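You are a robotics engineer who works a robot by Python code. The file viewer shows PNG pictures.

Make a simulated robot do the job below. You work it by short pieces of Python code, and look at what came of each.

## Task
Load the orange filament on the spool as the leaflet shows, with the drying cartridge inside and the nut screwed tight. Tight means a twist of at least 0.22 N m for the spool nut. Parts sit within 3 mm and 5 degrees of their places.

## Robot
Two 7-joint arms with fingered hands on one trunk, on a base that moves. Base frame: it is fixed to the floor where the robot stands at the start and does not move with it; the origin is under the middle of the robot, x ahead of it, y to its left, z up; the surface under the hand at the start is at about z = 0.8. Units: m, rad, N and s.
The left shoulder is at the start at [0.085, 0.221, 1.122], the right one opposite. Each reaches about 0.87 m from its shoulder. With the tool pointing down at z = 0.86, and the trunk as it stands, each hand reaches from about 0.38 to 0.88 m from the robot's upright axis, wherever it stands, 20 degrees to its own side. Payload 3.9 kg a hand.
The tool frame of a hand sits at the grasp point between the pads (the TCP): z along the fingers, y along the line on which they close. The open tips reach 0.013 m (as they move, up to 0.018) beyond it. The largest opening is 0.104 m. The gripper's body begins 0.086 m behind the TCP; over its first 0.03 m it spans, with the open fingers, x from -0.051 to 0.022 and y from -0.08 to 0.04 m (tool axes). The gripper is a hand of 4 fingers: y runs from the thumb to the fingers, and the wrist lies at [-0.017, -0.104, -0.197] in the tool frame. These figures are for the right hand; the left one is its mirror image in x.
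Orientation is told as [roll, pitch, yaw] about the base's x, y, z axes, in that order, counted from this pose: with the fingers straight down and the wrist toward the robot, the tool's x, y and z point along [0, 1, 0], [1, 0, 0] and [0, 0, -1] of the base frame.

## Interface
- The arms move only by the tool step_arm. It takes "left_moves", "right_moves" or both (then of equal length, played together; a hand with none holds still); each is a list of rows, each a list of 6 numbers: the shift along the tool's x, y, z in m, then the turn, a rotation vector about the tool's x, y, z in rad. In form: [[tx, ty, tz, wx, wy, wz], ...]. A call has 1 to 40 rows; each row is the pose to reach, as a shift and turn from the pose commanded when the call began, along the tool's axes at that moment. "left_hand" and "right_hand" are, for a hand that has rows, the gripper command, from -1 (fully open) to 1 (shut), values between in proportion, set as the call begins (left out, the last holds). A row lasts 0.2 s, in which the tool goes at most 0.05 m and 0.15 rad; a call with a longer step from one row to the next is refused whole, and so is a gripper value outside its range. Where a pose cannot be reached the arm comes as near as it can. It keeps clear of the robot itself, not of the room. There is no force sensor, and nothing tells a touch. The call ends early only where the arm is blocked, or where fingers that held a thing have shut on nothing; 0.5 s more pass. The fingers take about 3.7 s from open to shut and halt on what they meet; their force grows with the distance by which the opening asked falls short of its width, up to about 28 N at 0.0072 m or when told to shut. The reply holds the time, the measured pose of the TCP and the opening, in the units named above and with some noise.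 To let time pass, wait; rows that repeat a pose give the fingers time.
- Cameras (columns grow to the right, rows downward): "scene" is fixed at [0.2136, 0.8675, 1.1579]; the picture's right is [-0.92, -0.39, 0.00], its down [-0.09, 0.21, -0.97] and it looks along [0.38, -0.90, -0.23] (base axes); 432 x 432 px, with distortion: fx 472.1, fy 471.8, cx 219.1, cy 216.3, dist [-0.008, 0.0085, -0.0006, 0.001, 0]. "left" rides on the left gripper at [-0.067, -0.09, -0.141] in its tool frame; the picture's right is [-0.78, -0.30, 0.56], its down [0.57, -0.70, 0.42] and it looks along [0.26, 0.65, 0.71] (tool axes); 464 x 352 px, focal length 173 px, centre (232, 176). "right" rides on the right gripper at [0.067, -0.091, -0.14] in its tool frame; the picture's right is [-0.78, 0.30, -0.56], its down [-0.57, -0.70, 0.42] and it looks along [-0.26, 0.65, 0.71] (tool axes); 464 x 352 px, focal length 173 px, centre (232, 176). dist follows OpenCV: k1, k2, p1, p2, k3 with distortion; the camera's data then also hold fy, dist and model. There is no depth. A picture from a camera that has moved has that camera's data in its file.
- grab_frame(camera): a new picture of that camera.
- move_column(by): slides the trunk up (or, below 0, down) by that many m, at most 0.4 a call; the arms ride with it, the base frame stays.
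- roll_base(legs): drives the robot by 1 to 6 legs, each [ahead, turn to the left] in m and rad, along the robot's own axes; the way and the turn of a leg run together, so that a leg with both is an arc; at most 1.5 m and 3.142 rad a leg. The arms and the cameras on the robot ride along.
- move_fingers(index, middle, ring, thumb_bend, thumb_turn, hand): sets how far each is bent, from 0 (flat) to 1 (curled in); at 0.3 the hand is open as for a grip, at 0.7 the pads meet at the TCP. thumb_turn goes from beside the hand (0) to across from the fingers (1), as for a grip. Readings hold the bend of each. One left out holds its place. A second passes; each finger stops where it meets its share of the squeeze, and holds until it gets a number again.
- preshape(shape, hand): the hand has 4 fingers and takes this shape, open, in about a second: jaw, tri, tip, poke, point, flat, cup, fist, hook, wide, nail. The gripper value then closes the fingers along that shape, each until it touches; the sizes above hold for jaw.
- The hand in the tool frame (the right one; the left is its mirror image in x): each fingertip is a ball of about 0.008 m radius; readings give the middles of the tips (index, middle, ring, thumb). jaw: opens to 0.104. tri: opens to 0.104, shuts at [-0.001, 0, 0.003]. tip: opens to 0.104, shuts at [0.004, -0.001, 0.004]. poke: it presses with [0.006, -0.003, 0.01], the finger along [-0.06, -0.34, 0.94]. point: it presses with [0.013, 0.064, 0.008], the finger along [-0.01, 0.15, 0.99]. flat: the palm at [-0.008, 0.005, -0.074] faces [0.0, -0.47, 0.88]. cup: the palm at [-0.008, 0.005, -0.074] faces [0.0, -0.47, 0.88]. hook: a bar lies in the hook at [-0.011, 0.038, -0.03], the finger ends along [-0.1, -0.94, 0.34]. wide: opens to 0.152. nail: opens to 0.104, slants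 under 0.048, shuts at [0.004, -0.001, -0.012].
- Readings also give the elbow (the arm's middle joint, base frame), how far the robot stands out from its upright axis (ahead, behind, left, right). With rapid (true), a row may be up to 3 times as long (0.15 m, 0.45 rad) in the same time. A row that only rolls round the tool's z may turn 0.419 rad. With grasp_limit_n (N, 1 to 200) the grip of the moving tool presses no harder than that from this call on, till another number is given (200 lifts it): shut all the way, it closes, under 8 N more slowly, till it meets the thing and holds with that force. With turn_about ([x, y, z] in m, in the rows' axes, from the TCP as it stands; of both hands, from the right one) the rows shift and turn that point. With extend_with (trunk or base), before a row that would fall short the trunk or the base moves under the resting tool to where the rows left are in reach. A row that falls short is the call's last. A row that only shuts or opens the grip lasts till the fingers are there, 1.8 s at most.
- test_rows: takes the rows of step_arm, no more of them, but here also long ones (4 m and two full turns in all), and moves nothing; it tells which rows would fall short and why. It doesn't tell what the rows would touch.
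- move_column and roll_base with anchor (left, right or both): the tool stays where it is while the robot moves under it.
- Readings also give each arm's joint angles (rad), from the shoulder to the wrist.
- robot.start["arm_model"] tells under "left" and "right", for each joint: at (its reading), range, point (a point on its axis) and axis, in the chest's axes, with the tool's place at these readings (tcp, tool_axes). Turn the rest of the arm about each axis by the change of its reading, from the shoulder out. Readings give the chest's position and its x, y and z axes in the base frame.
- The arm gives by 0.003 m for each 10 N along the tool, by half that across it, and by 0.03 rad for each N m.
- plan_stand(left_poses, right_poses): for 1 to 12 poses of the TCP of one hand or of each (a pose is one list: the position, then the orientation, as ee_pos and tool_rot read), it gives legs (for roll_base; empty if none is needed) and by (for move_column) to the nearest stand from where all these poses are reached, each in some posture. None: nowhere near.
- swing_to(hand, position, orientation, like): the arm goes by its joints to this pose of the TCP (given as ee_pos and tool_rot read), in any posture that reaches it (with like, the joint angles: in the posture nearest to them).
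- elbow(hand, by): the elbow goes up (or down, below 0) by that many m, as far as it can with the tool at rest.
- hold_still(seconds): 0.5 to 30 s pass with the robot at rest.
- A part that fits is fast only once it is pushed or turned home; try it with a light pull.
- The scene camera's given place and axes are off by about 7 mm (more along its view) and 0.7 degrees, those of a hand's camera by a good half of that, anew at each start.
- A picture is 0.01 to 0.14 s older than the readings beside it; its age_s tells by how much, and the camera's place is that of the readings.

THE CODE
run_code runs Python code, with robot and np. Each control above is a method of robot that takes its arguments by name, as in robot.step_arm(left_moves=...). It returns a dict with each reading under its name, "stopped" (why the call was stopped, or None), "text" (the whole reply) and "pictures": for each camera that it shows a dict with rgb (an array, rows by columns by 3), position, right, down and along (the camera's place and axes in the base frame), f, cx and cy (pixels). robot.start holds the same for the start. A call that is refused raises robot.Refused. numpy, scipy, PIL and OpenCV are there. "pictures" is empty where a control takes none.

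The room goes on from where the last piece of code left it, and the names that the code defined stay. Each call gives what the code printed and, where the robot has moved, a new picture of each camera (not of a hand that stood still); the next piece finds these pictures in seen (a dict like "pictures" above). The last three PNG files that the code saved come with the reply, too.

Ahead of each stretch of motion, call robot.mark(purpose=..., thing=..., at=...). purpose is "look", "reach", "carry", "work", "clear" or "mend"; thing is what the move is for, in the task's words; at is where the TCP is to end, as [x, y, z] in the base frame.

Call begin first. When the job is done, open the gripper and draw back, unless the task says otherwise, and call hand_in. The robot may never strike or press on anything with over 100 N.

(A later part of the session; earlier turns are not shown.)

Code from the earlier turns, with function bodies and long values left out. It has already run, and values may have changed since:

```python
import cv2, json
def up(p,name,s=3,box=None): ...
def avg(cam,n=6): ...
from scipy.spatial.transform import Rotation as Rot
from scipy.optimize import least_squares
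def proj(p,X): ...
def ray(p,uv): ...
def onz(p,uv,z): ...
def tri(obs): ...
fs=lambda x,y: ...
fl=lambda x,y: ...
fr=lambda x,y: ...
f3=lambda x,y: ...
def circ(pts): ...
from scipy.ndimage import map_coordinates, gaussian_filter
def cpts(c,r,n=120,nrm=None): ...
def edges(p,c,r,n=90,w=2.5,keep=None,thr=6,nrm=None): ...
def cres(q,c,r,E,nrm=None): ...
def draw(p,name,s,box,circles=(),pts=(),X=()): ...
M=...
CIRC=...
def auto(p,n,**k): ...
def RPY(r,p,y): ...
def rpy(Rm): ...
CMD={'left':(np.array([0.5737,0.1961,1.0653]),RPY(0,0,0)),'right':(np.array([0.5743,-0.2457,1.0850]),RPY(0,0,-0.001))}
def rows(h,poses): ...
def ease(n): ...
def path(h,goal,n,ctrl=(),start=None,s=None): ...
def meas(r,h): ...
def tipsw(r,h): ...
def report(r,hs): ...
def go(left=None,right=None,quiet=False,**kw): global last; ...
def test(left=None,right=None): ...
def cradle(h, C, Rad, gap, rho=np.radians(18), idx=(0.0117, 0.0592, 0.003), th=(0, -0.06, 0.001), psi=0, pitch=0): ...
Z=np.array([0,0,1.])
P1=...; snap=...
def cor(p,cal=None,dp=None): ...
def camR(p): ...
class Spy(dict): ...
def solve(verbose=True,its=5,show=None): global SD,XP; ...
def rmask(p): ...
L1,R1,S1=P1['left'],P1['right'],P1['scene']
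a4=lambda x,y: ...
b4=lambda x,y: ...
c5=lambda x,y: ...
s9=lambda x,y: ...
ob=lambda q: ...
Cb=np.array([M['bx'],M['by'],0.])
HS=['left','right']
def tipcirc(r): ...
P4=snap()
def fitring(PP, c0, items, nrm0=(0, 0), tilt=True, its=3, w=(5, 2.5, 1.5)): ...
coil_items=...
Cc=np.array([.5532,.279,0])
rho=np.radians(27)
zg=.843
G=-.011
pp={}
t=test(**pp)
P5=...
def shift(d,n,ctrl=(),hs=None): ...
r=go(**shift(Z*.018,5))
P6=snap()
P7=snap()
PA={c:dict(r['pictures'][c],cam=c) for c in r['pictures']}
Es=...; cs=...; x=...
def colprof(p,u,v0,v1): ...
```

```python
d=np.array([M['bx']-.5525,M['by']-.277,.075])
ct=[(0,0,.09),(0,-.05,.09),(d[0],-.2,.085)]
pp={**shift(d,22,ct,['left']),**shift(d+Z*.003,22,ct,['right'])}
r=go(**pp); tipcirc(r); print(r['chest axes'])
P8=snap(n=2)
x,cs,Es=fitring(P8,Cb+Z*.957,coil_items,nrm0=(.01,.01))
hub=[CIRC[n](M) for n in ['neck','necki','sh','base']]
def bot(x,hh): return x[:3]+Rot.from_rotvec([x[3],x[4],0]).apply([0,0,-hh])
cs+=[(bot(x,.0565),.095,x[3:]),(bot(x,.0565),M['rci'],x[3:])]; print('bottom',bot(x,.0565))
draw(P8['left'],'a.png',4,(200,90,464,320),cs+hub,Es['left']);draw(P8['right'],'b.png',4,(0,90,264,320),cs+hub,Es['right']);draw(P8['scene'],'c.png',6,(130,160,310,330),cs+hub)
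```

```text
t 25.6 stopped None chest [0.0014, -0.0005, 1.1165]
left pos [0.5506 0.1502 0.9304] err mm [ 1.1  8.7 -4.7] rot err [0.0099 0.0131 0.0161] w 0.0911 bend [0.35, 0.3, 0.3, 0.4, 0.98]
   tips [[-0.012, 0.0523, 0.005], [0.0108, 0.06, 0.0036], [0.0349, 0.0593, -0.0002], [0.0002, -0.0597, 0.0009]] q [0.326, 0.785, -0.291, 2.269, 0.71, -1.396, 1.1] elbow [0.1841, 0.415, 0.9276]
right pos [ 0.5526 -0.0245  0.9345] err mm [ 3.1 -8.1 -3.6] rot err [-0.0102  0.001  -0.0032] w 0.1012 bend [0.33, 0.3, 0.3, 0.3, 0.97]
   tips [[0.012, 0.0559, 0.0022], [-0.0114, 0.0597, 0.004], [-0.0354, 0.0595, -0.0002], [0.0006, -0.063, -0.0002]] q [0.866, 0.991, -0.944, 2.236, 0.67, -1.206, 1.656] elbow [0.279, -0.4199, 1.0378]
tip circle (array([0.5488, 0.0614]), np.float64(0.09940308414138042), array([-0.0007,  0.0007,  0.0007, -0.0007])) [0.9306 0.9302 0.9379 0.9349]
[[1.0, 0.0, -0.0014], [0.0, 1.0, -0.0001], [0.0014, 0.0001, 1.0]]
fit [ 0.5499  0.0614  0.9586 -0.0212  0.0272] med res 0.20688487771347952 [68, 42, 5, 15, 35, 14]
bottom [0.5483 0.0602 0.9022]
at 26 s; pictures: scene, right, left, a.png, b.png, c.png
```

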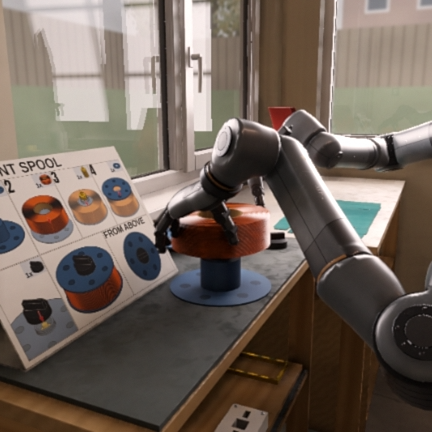

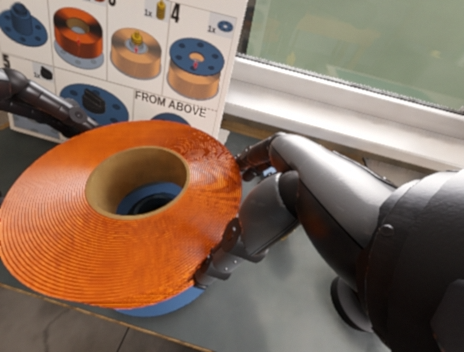

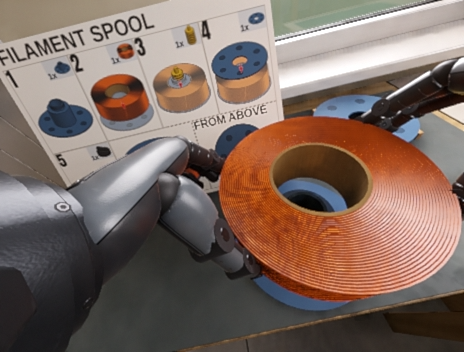

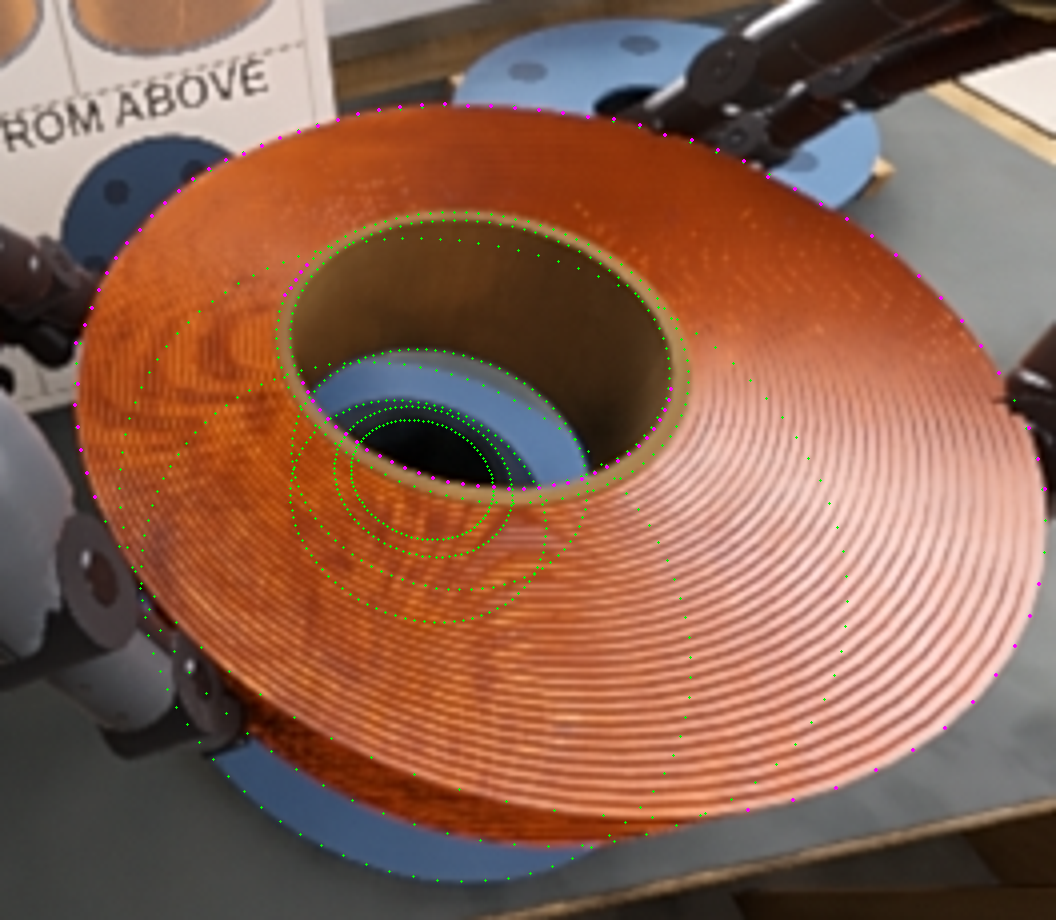

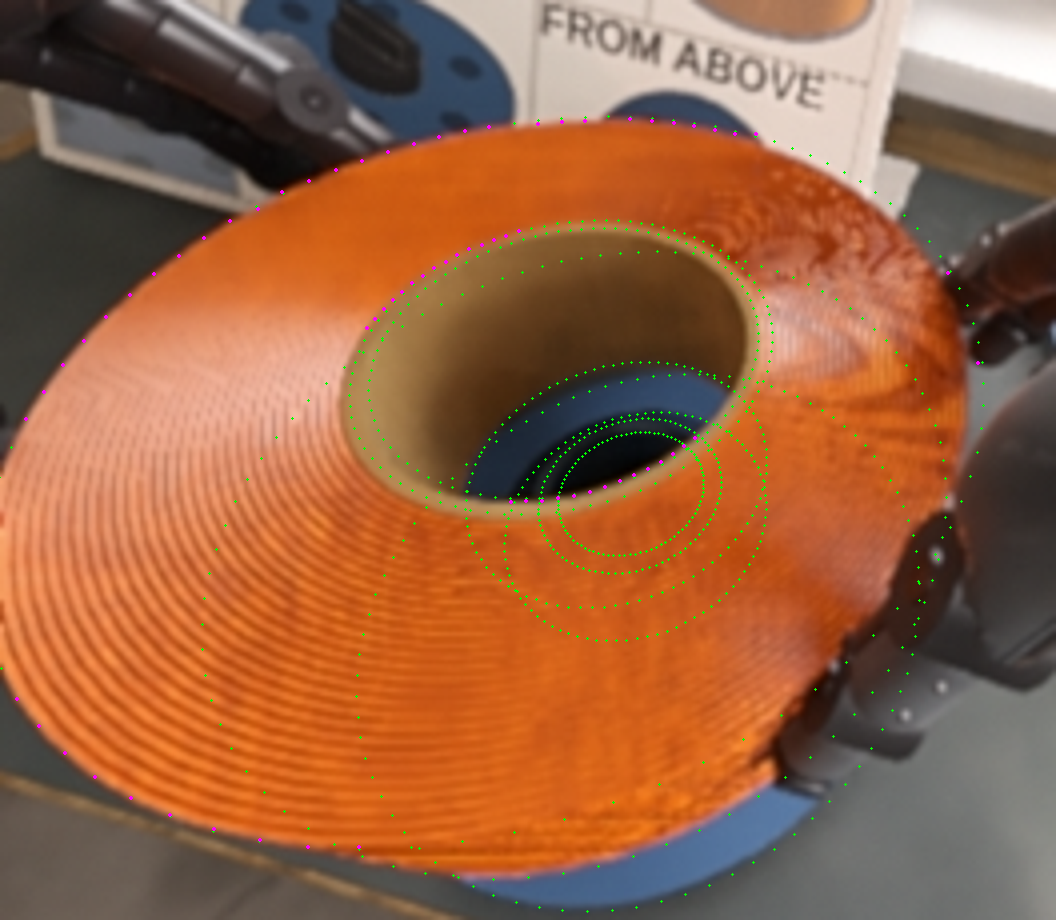

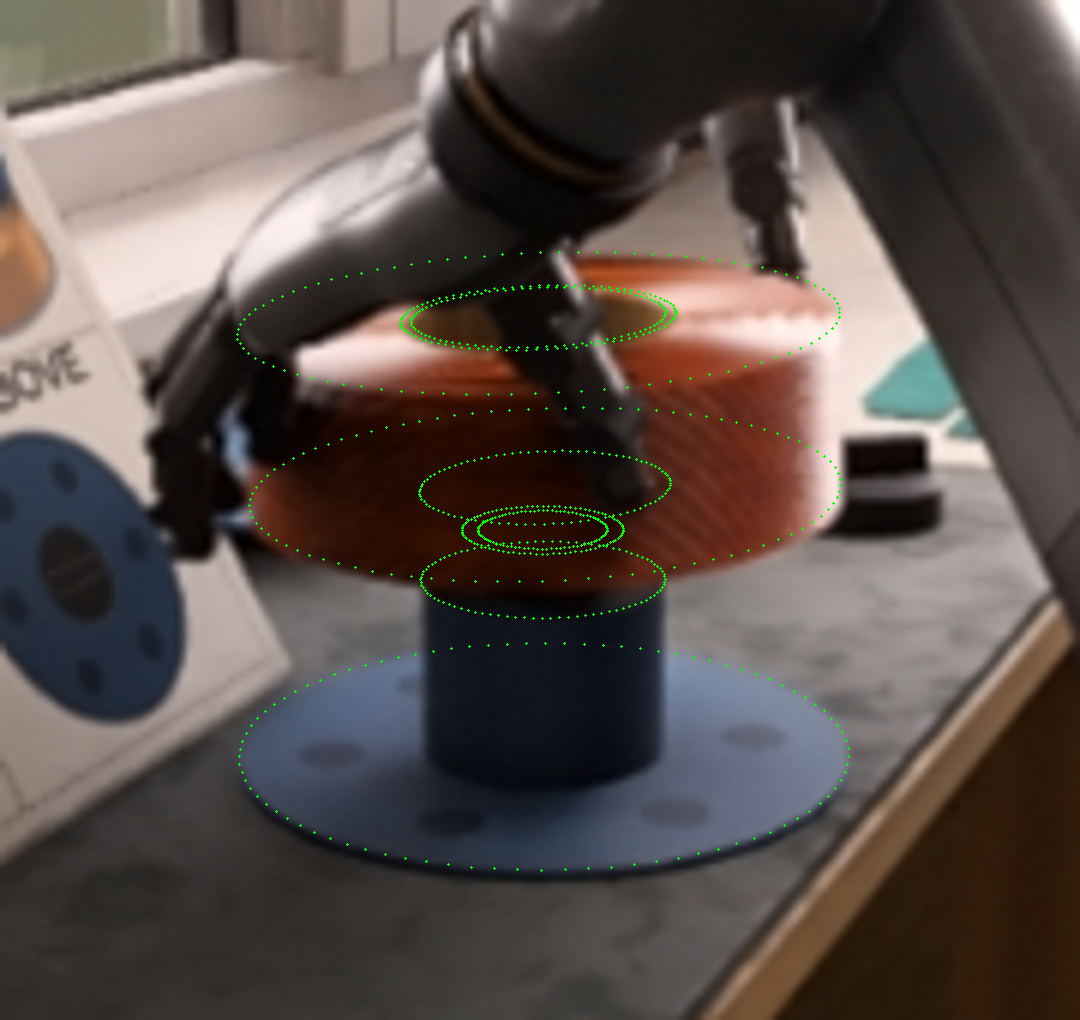

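```python
LP=np.array([X for X in XP if X[0]>.65 and X[1]>0]); lc=LP.mean(0); ln=np.linalg.svd(LP-lc)[2][2]; print((LP-lc)@ln,ln)
def onplane(q,uv):
    uv=np.atleast_2d(uv); d=np.c_[(uv[:,0]-q['cx'])/q['f'],(uv[:,1]-q['cy'])/q['f'],np.ones(len(uv))]@camR(q).T
    return q['position']+d*(((lc-q['position'])@ln)/(d@ln))[:,None]
gray=lambda p:p['rgb'].astype(np.float32).mean(2)
REF=[(L1,a4(*u)) for u in [(85,110),(250,475),(240,68),(250,220),(290,330),(420,412),(510,100),(655,390),(880,210),(1010,160),(1160,100),(1000,260),(1090,225),(560,440)]]
REF+=[(R1,b4(*u)) for u in [(385,170),(590,260),(820,75),(1095,185),(1250,85),(1315,105),(1345,315),(1050,440),(1170,490),(1270,535),(795,425),(475,385),(1185,80)]]
def leafmatch(p,sr=5,hw=7):
    q=cor(p); g=gray(p); out=[]
    for ref,uv in REF:
        qr=cor(ref); X=onplane(qr,uv)[0]
        if (X-q['position'])@q['along']<.05: continue
        u=proj(q,X)[0]; i=np.floor(u).astype(int); m=hw+sr
        if not(m<=i[0]<g.shape[1]-m and m<=i[1]<g.shape[0]-m): continue
        gx,gy=np.meshgrid(np.arange(-hw,hw+1)+i[0]+.5,np.arange(-hw,hw+1)+i[1]+.5); ur=proj(qr,onplane(q,np.c_[gx.ravel(),gy.ravel()]))-.5
        tp=map_coordinates(gaussian_filter(gray(ref),.5),[ur[:,1],ur[:,0]],order=1).reshape(gx.shape).astype(np.float32)
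        c=cv2.matchTemplate(g[i[1]-m:i[1]+m+1,i[0]-m:i[0]+m+1],tp,cv2.TM_CCOEFF_NORMED); a,b=np.unravel_index(c.argmax(),c.shape)
        if c.max()>.88 and 0<a<2*sr and 0<b<2*sr:
            sp=lambda l,m_,r_:.5*(l-r_)/(l-2*m_+r_)
            out.append((X,u+[b-sr+sp(*c[a,b-1:b+2]),a-sr+sp(*c[a-1:a+2,b])]))
    return out
def fitall(PP,x0,items,static,sig=(.002,.005),w=(5,3,1.5),tsig=1.,zsig=1.,fixed=()):
    hs=[h for h in HS if h in PP]; LM={h:leafmatch(PP[h]) for h in hs}; x0=np.array(x0,float)
    x=np.r_[x0,np.concatenate([PP[h].get('dp',np.zeros(6)) for h in hs])]; sg=np.tile(np.r_[[sig[0]]*3,[sig[1]]*3],len(hs))
    for ww in w:
        Es=[edges(PP[c],bot(x,-dz),rr,w=ww,keep=k,nrm=x[3:5]) for c,dz,rr,k in items]+[f_[3] for f_ in fixed]; its=list(items)+list(fixed)
        Ss=[edges(PP[c],*CIRC[n](M),w=min(ww,2.5),keep=k) for c,n,k in static]
        def f(x):
            qs={c:cor(PP[c],dp=x[5+6*hs.index(c):11+6*hs.index(c)] if c in hs else None) for c in PP}
            rb=lambda e:np.sign(e)*np.sqrt(np.log1p((e/.6)**2))*1.5
            o=[rb(cres(qs[c],bot(x,-dz),rr,E,x[3:5]))*min(1,np.sqrt(15/len(E))) for (c,dz,rr,k),E in zip(its,Es) if len(E)]
            o+=[rb(cres(qs[c],*CIRC[n](M),E))*min(1,np.sqrt(15/len(E))) for (c,n,k),E in zip(static,Ss) if len(E)]
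            o+=[rb((proj(qs[h],np.array([a for a,b in LM[h]]))-np.array([b for a,b in LM[h]])).ravel())*.7 for h in hs if LM[h]]
            return np.concatenate(o+[x[5:]/sg,(x[3:5]-x0[3:5])/tsig,[(x[2]-x0[2])/zsig]])
        s=least_squares(f,x,x_scale=.002,max_nfev=12); x=s.x
        for i,h in enumerate(hs): PP[h]['dp']=x[5+6*i:11+6*i].copy()
    sd=np.sqrt(np.diag(np.linalg.pinv(s.jac.T@s.jac)))
    print('fit',x[:5],'sd',sd[:5],'cost',round(s.cost,1),[len(E) for E in Es+Ss],{h:len(LM[h]) for h in hs})
    for h in hs: print(' dp',h,camR(PP[h])@PP[h]['dp'][:3],camR(PP[h])@PP[h]['dp'][3:])
    return x[:5],[(bot(x,-dz),rr,x[3:5]) for c,dz,rr,k in its]+[CIRC[n](M) for c,n,k in static],{c:[E for i_,E in zip(its+list(static),Es+Ss) if i_[0]==c]+([np.array([b for a,b in LM[c]]).reshape(-1,2)] if c in LM else []) for c in PP}
Hc=M['zc']-M['zt']
ci=coil_items+[('left',-Hc,M['rci'],lambda u,P:u[1]<203 and u[0]>282),('right',-Hc,M['rci'],lambda u,P:u[1]<208 and u[0]<180),('left',-Hc,M['rc'],lambda u,P:270<u[0]<365 and u[1]>270),
('scene',-Hc,M['rc'],lambda u,P:P[1]>.05 and u[0]>174),('scene',0,M['rc'],lambda u,P:P[1]<.03 and (232<u[0]<253 or u[0]>265))]
st=[('left','base',lambda u,P:258<u[0]<340 and u[1]>282),('right','base',lambda u,P:120<u[0]<198 and u[1]>292),('left','necki',lambda u,P:u[1]<203 and u[0]>293),('right','necki',lambda u,P:u[1]<207 and u[0]<168),('left','fl',lambda u,P:u[1]<108 and u[0]<372)]
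x,cs,Es=fitall(P8,x,ci,st); print('bottom',bot(x,Hc))
draw(P8['left'],'a.png',3,None,cs,Es['left']);draw(P8['right'],'b.png',3,(0,0,300,352),cs,Es['right']);draw(P8['scene'],'c.png',6,(130,160,310,330),cs,Es['scene'])
```

```text
[ 0.0001 -0.0001 -0.0003 -0.0002  0.0004  0.0002] [-0.8669  0.0269  0.4978]
fit [ 0.5499  0.0613  0.9568 -0.023   0.0195] sd [0.0001 0.0002 0.0001 0.0015 0.0015] cost 65.8 [69, 60, 0, 17, 36, 24, 33, 27, 12, 37, 12, 15, 14, 24, 25, 21] {'left': 16, 'right': 14}
 dp left [ 0.      0.0003 -0.0014] [ 0.0008 -0.0007 -0.0008]
 dp right [ 0.0006 -0.0033  0.0013] [-0.0017  0.0021  0.0025]
bottom [0.5488 0.06   0.9002]
at 26 s; pictures: a.png, b.png, c.png
```

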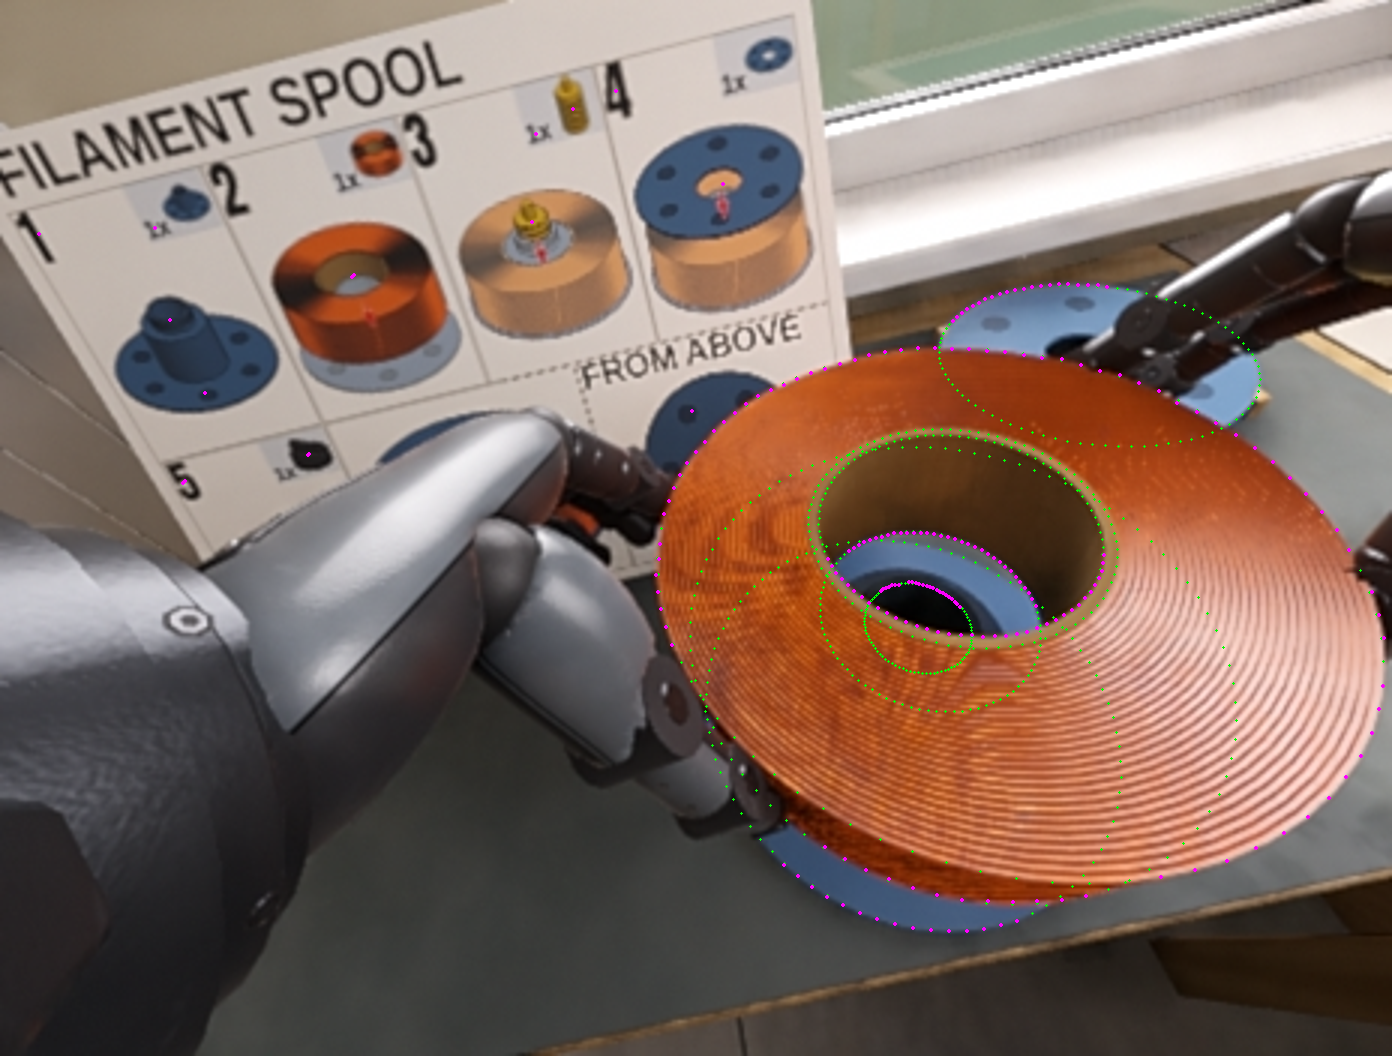

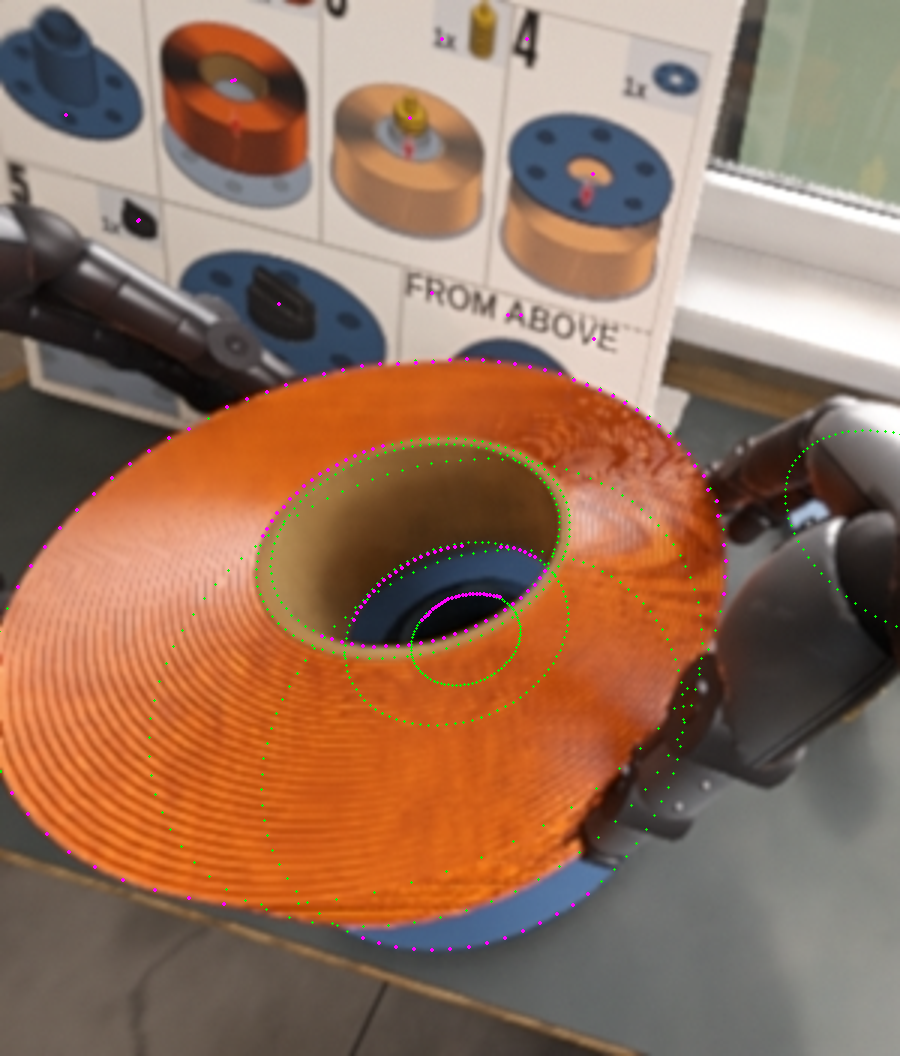

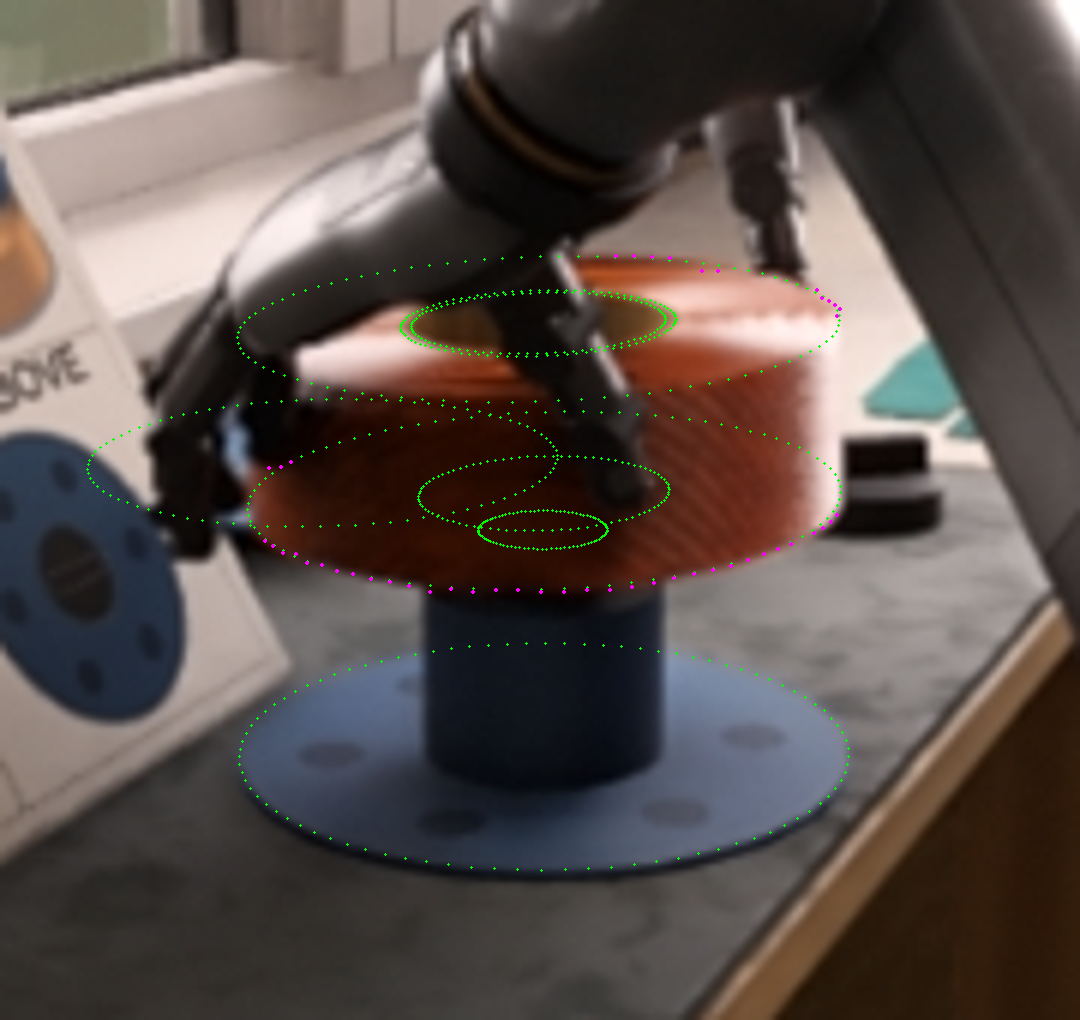

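```python
def rigid(hs,c0,c1,rv,n):
    out={h:[] for h in hs}
    for t in ease(n):
        Q=Rot.from_rotvec(np.array(rv)*t).as_matrix()
        for h in hs: out[h].append((c0+(c1-c0)*t+Q@(CMD[h][0]-c0),Q@CMD[h][1]))
    return out
r=go(**rigid(HS,bot(x,Hc),Cb+Z*.8755,[-x[3],-x[4],0],7)); tipcirc(r)
P9=snap(n=2)
ci[-1]=('scene',0,M['rc'],lambda u,P:P[1]<.03 and (232<u[0]<250))
st=[('left','necki',lambda u,P:u[1]<200 and u[0]>293),('right','necki',lambda u,P:u[1]<203 and u[0]<166),('left','fl',lambda u,P:u[1]<100 and u[0]<372)]
x,cs,Es=fitall(P9,np.r_[Cb+Z*(.8755+Hc),0,0],ci,st); print('bottom',bot(x,Hc),Cb)
draw(P9['left'],'a.png',6,(240,110,440,260),cs+hub,Es['left']);draw(P9['right'],'b.png',6,(40,110,240,260),cs+hub,Es['right']);draw(P9['scene'],'c.png',6,(130,160,310,330),cs,Es['scene'])
```

```text
t 29.3 stopped None chest [0.0013, -0.0003, 1.1165]
left pos [0.5507 0.1477 0.909 ] err mm [ 1.7  6.4 -3.3] rot err [0.01   0.0126 0.0146] w 0.091 bend [0.35, 0.3, 0.3, 0.4, 0.98]
   tips [[-0.0124, 0.0518, 0.0045], [0.0108, 0.06, 0.0036], [0.0349, 0.0593, -0.0002], [-0.0005, -0.0578, 0.0007]] q [0.286, 0.778, -0.335, 2.264, 0.635, -1.344, 1.087] elbow [0.178, 0.4129, 0.9215]
right pos [ 0.5522 -0.0248  0.9082] err mm [ 3.3 -8.2 -3.5] rot err [-0.0175 -0.0051 -0.0053] w 0.0923 bend [0.33, 0.3, 0.3, 0.4, 0.98]
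   tips [[0.0115, 0.0564, 0.0031], [-0.0114, 0.0597, 0.004], [-0.0354, 0.0595, -0.0002], [-0.0004, -0.0622, 0.0]] q [0.796, 0.984, -0.977, 2.227, 0.559, -1.143, 1.674] elbow [0.2643, -0.4227, 1.0207]
tip circle (array([0.549 , 0.0592]), np.float64(0.09821326265612343), array([-0.0005,  0.0005,  0.0004, -0.0004])) [0.9107 0.908  0.9121 0.9065]
fit [ 0.5486  0.0593  0.9325  0.0033 -0.0054] sd [0.0002 0.0001 0.0002 0.0015 0.0016] cost 42.4 [68, 59, 1, 14, 36, 23, 32, 30, 11, 37, 6, 18, 23, 21] {'left': 16, 'right': 11}
 dp left [-0.0013  0.0009 -0.0006] [ 0.0001 -0.0018  0.0003]
 dp right [-0.0007 -0.0002  0.001 ] [-0.0016  0.0003 -0.0006]
bottom [0.5489 0.0595 0.8759] [0.549  0.0606 0.    ]
at 29 s; pictures: scene, right, left, a.png, b.png, c.png
```

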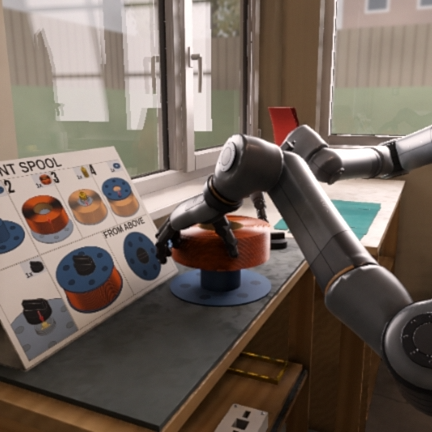

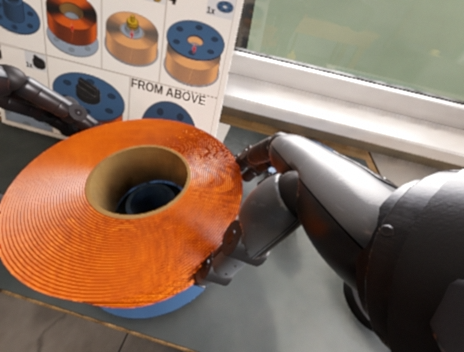

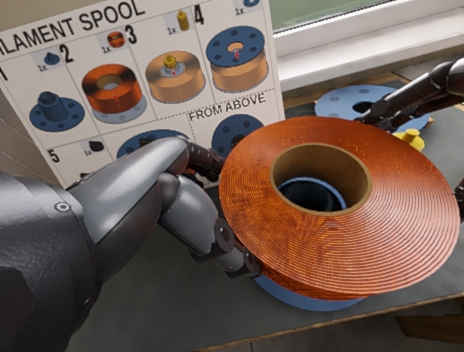

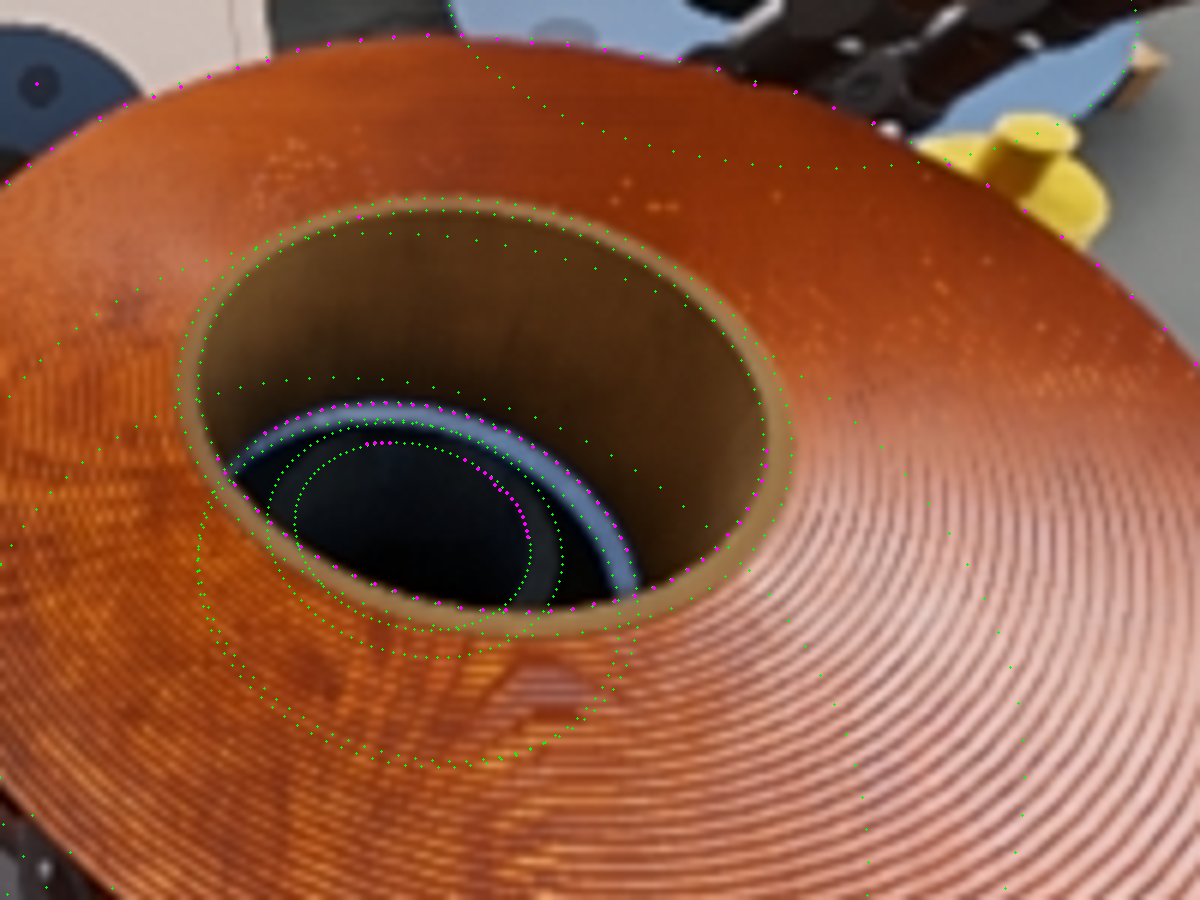

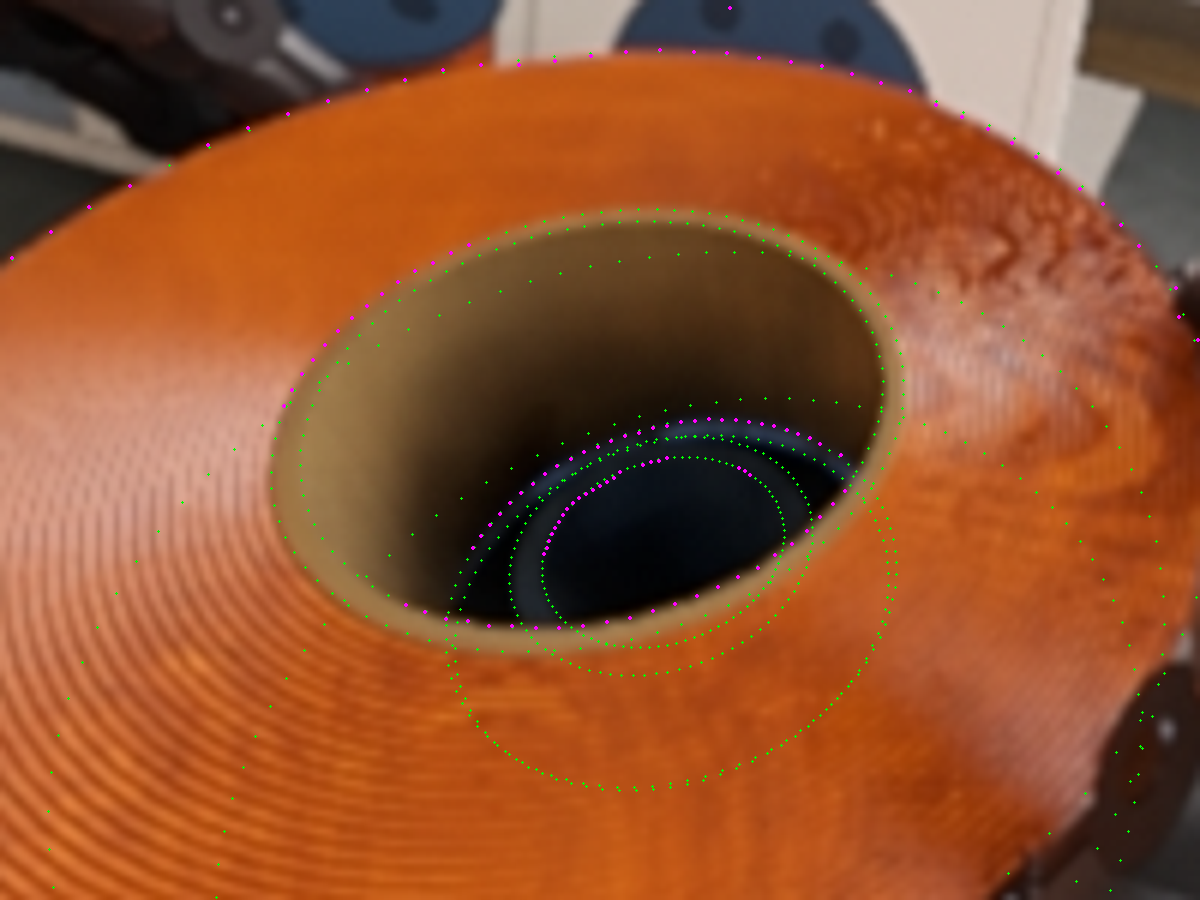

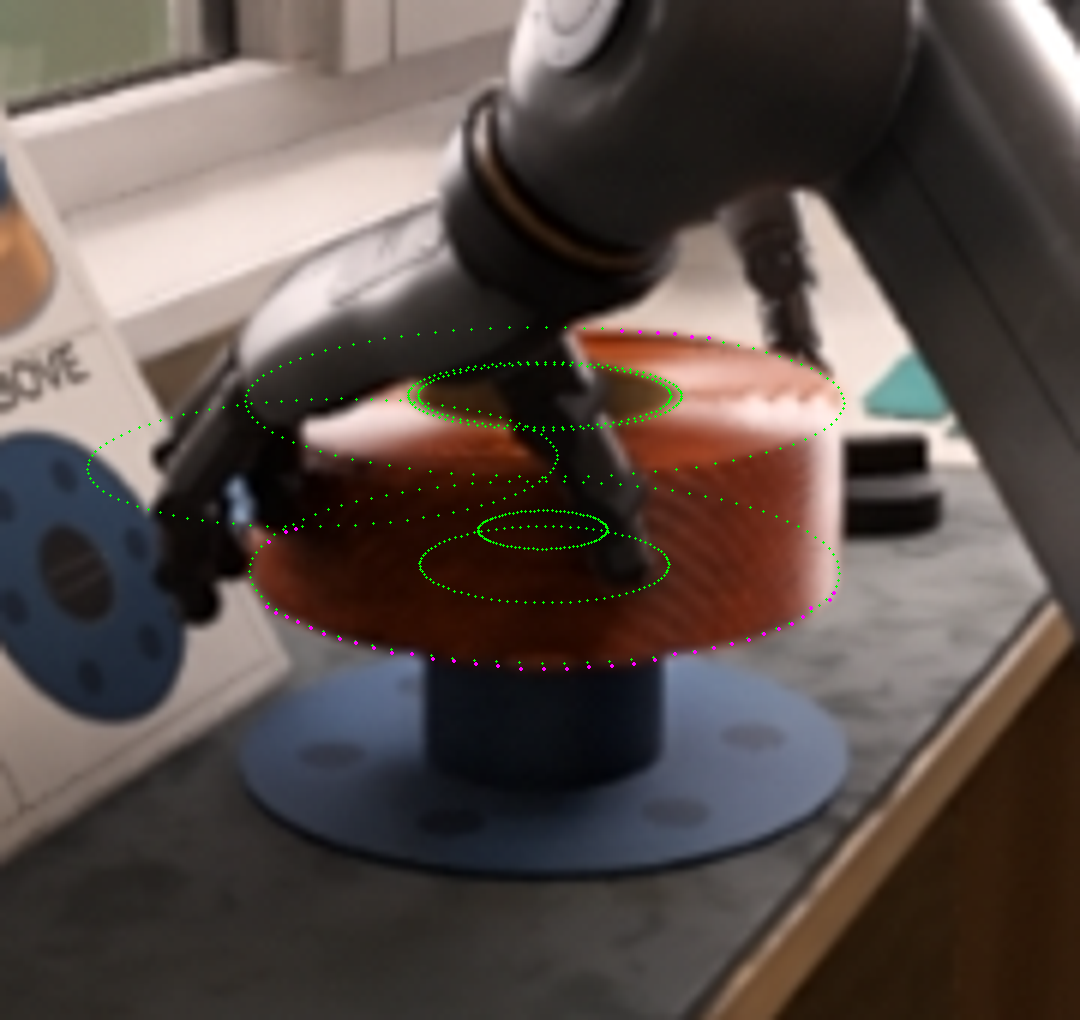

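```python
r=go(**shift(np.array([.0001,.0012,-.013]),6,[(0,.0014,-.001)])); tipcirc(r)
ez=np.mean([meas(r,h)[0][2]-CMD[h][0][2] for h in HS]); print('ez',ez)
if ez<-.002:
    r=go(**shift(np.array([0,0,-.053]),11)); tipcirc(r); print(r['chest axes'])
P10=snap(n=2)
draw(P10['scene'],'c.png',6,(130,160,310,330),[(Cb+Z*M['zb'],M['rc']),(Cb+Z*(M['zb']+Hc),M['rc']),CIRC['base'](M)])
```

```text
t 33.1 stopped None chest [0.0014, -0.0004, 1.1165]
left pos [0.5508 0.1493 0.8961] err mm [ 1.7  6.8 -3.2] rot err [0.0069 0.0133 0.0106] w 0.091 bend [0.35, 0.3, 0.3, 0.4, 0.98]
   tips [[-0.0123, 0.0522, 0.0045], [0.0108, 0.06, 0.0036], [0.0349, 0.0593, -0.0002], [-0.0007, -0.0595, 0.0015]] q [0.264, 0.775, -0.346, 2.251, 0.62, -1.312, 1.075] elbow [0.1714, 0.4146, 0.9204]
right pos [ 0.5505 -0.0252  0.8937] err mm [ 1.5 -9.8 -5. ] rot err [-0.0133 -0.0035 -0.0093] w 0.0922 bend [0.33, 0.3, 0.3, 0.4, 0.97]
   tips [[0.0115, 0.0564, 0.0031], [-0.0114, 0.0597, 0.004], [-0.0354, 0.0595, -0.0002], [-0.0004, -0.0622, 0.0]] q [0.766, 0.974, -0.993, 2.215, 0.517, -1.121, 1.682] elbow [0.2653, -0.4238, 1.0129]
tip circle (array([0.5482, 0.06  ]), np.float64(0.09919062243273971), array([-0.0002,  0.0002,  0.0001, -0.0001])) [0.8978 0.8945 0.8975 0.8921]
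ez -0.004111755892762636
t 35.4 stopped None chest [-0.0004, -0.0005, 1.1155]
left pos [0.5499 0.1502 0.8464] err mm [0.8 7.7 0.1] rot err [0.0111 0.0117 0.0146] w 0.091 bend [0.35, 0.3, 0.3, 0.4, 0.98]
   tips [[-0.0116, 0.0518, 0.004], [0.0108, 0.06, 0.0036], [0.0349, 0.0593, -0.0002], [-0.0007, -0.0595, 0.0015]] q [0.183, 0.747, -0.401, 2.192, 0.529, -1.194, 1.049] elbow [0.1489, 0.4102, 0.9065]
right pos [ 0.5516 -0.0222  0.845 ] err mm [ 2.6 -6.8 -0.7] rot err [-0.0086 -0.006  -0.0032] w 0.0931 bend [0.33, 0.3, 0.3, 0.37, 0.97]
   tips [[0.0123, 0.0562, 0.0023], [-0.0114, 0.0597, 0.004], [-0.0354, 0.0595, -0.0002], [-0.0003, -0.0626, -0.0007]] q [0.698, 0.934, -1.058, 2.142, 0.393, -1.031, 1.698] elbow [0.2526, -0.4163, 0.9895]
tip circle (array([0.548 , 0.0621]), np.float64(0.09844640932094208), array([-0.0002,  0.0002,  0.0002, -0.0002])) [0.8483 0.8447 0.8501 0.844 ]
[[1.0, 0.0001, -0.0001], [-0.0001, 1.0, -0.0003], [0.0001, 0.0003, 1.0]]
at 35 s; pictures: scene, right, left, c.png
```

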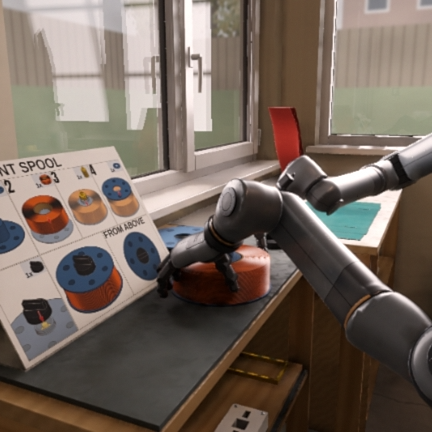

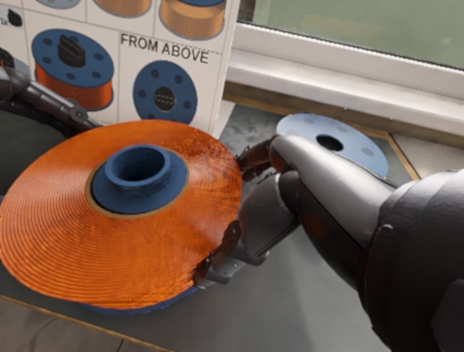

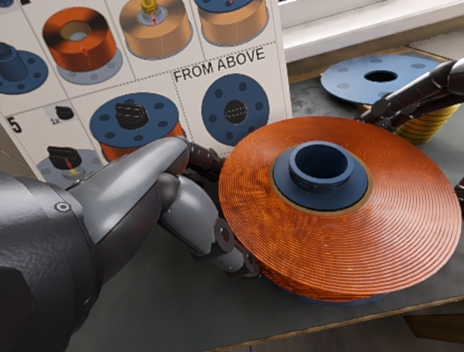

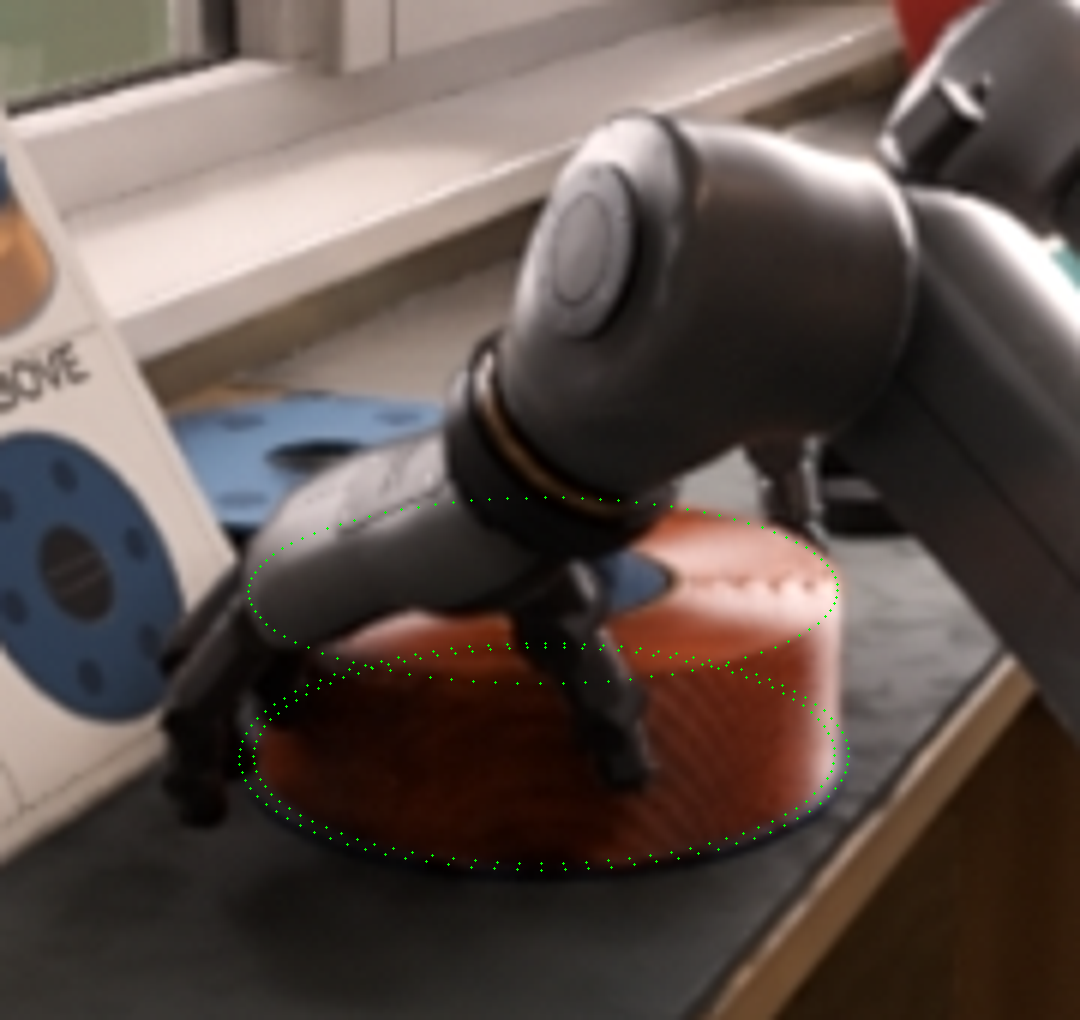

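```python
pp={}
for h in HS:
    g1=cradle(h,Cb+Z*.848,.095,.007,rho=np.radians(19))
    a=path(h,g1,5,ctrl=[CMD[h][0]+[0,.016*(1 if h=='left' else -1),0]])
    g2=cradle(h,Cb+Z*.915,.095,.012 if h=='right' else .025,rho=np.radians(12 if h=='right' else 18))
    pp[h]=a+path(h,g2,5,start=a[-1])
robot.mark(purpose='clear',thing='orange filament',at=[float(v) for v in pp['right'][-1][0]])
r=go(**pp,left_hand=-1,right_hand=-1)
Ck=np.array([M['kx'],M['ky'],0]); Qk=RPY(0,0,np.radians(20)); offk=np.array([-.0015,.0015,0])
gk=(Ck+Z*.905-Qk@offk,Qk)
pp={'right':path('right',gk,14,ctrl=[[.58,-.08,.945],gk[0]+Z*.03]),'left':path('left',(np.array([.555,.24,.93]),RPY(-np.radians(18),0,-np.radians(10))),14)}
if not r['stopped']:
    robot.mark(purpose='reach',thing='drying cartridge',at=[float(v) for v in Ck+Z*.882])
    r=go(**pp,right_hand=.52)
    P11=snap()
    kc=[CIRC[n](M) for n in ['knob','cart','cartb']]; tw=list(tipsw(r,'right'))
    draw(P11['left'],'a.png',4,(220,60,464,300),kc+hub,X=tw);draw(P11['right'],'b.png',4,(0,100,280,320),kc+hub,X=tw);draw(P11['scene'],'c.png',6,(130,160,310,330),kc+hub,X=tw)
```

```text
t 37.8 stopped None chest [0.0002, 0.0007, 1.1162]
left pos [0.5491 0.1765 0.9148] err mm [ 0.3  0.9 -0.3] rot err [-0.0017 -0.0012  0.0028] w 0.1032 bend [0.31, 0.3, 0.3, 0.3, 0.98]
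   tips [[-0.0121, 0.0568, 0.0035], [0.0108, 0.06, 0.0036], [0.0349, 0.0593, -0.0002], [-0.0002, -0.0595, 0.0005]] q [0.321, 0.843, -0.325, 2.258, 0.668, -1.421, 1.038] elbow [0.1802, 0.426, 0.9397]
right pos [ 0.5505 -0.0417  0.9149] err mm [ 1.7 -0.3 -0.8] rot err [ 0.0006 -0.0001  0.0002] w 0.0955 bend [0.31, 0.3, 0.3, 0.36, 0.97]
   tips [[0.0118, 0.0579, 0.0033], [-0.0114, 0.0597, 0.004], [-0.0354, 0.0595, -0.0002], [0.0011, -0.0601, 0.0012]] q [0.955, 0.941, -1.03, 2.199, 0.668, -1.414, 1.564] elbow [0.2974, -0.4068, 1.0454]
t 40.9 stopped None chest [0.0008, -0.0011, 1.115]
left pos [0.5548 0.2402 0.9291] err mm [-0.2  0.2 -0.9] rot err [-0.0036  0.0017 -0.0025] w 0.1032 bend [0.31, 0.3, 0.3, 0.3, 0.98]
   tips [[-0.0121, 0.0568, 0.0035], [0.0108, 0.06, 0.0036], [0.0349, 0.0593, -0.0002], [-0.0002, -0.0595, 0.0005]] q [0.283, 0.941, -0.084, 2.133, 1.086, -1.351, 0.576] elbow [0.1674, 0.4476, 0.9618]
right pos [ 0.6079 -0.1199  0.9042] err mm [ 1.3 -1.2 -0.8] rot err [-0.0003  0.0009 -0.0031] w 0.0251 bend [0.6, 0.61, 0.6, 0.6, 1.0]
   tips [[0.0096, 0.0205, 0.0045], [-0.011, 0.0205, 0.0046], [-0.0313, 0.0208, 0.0003], [-0.0004, -0.0208, 0.0029]] q [0.995, 1.093, -1.014, 2.011, 0.934, -1.114, 0.843] elbow [0.2809, -0.4311, 1.0785]
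at 41 s; pictures: scene, right, left, a.png, b.png, c.png
```

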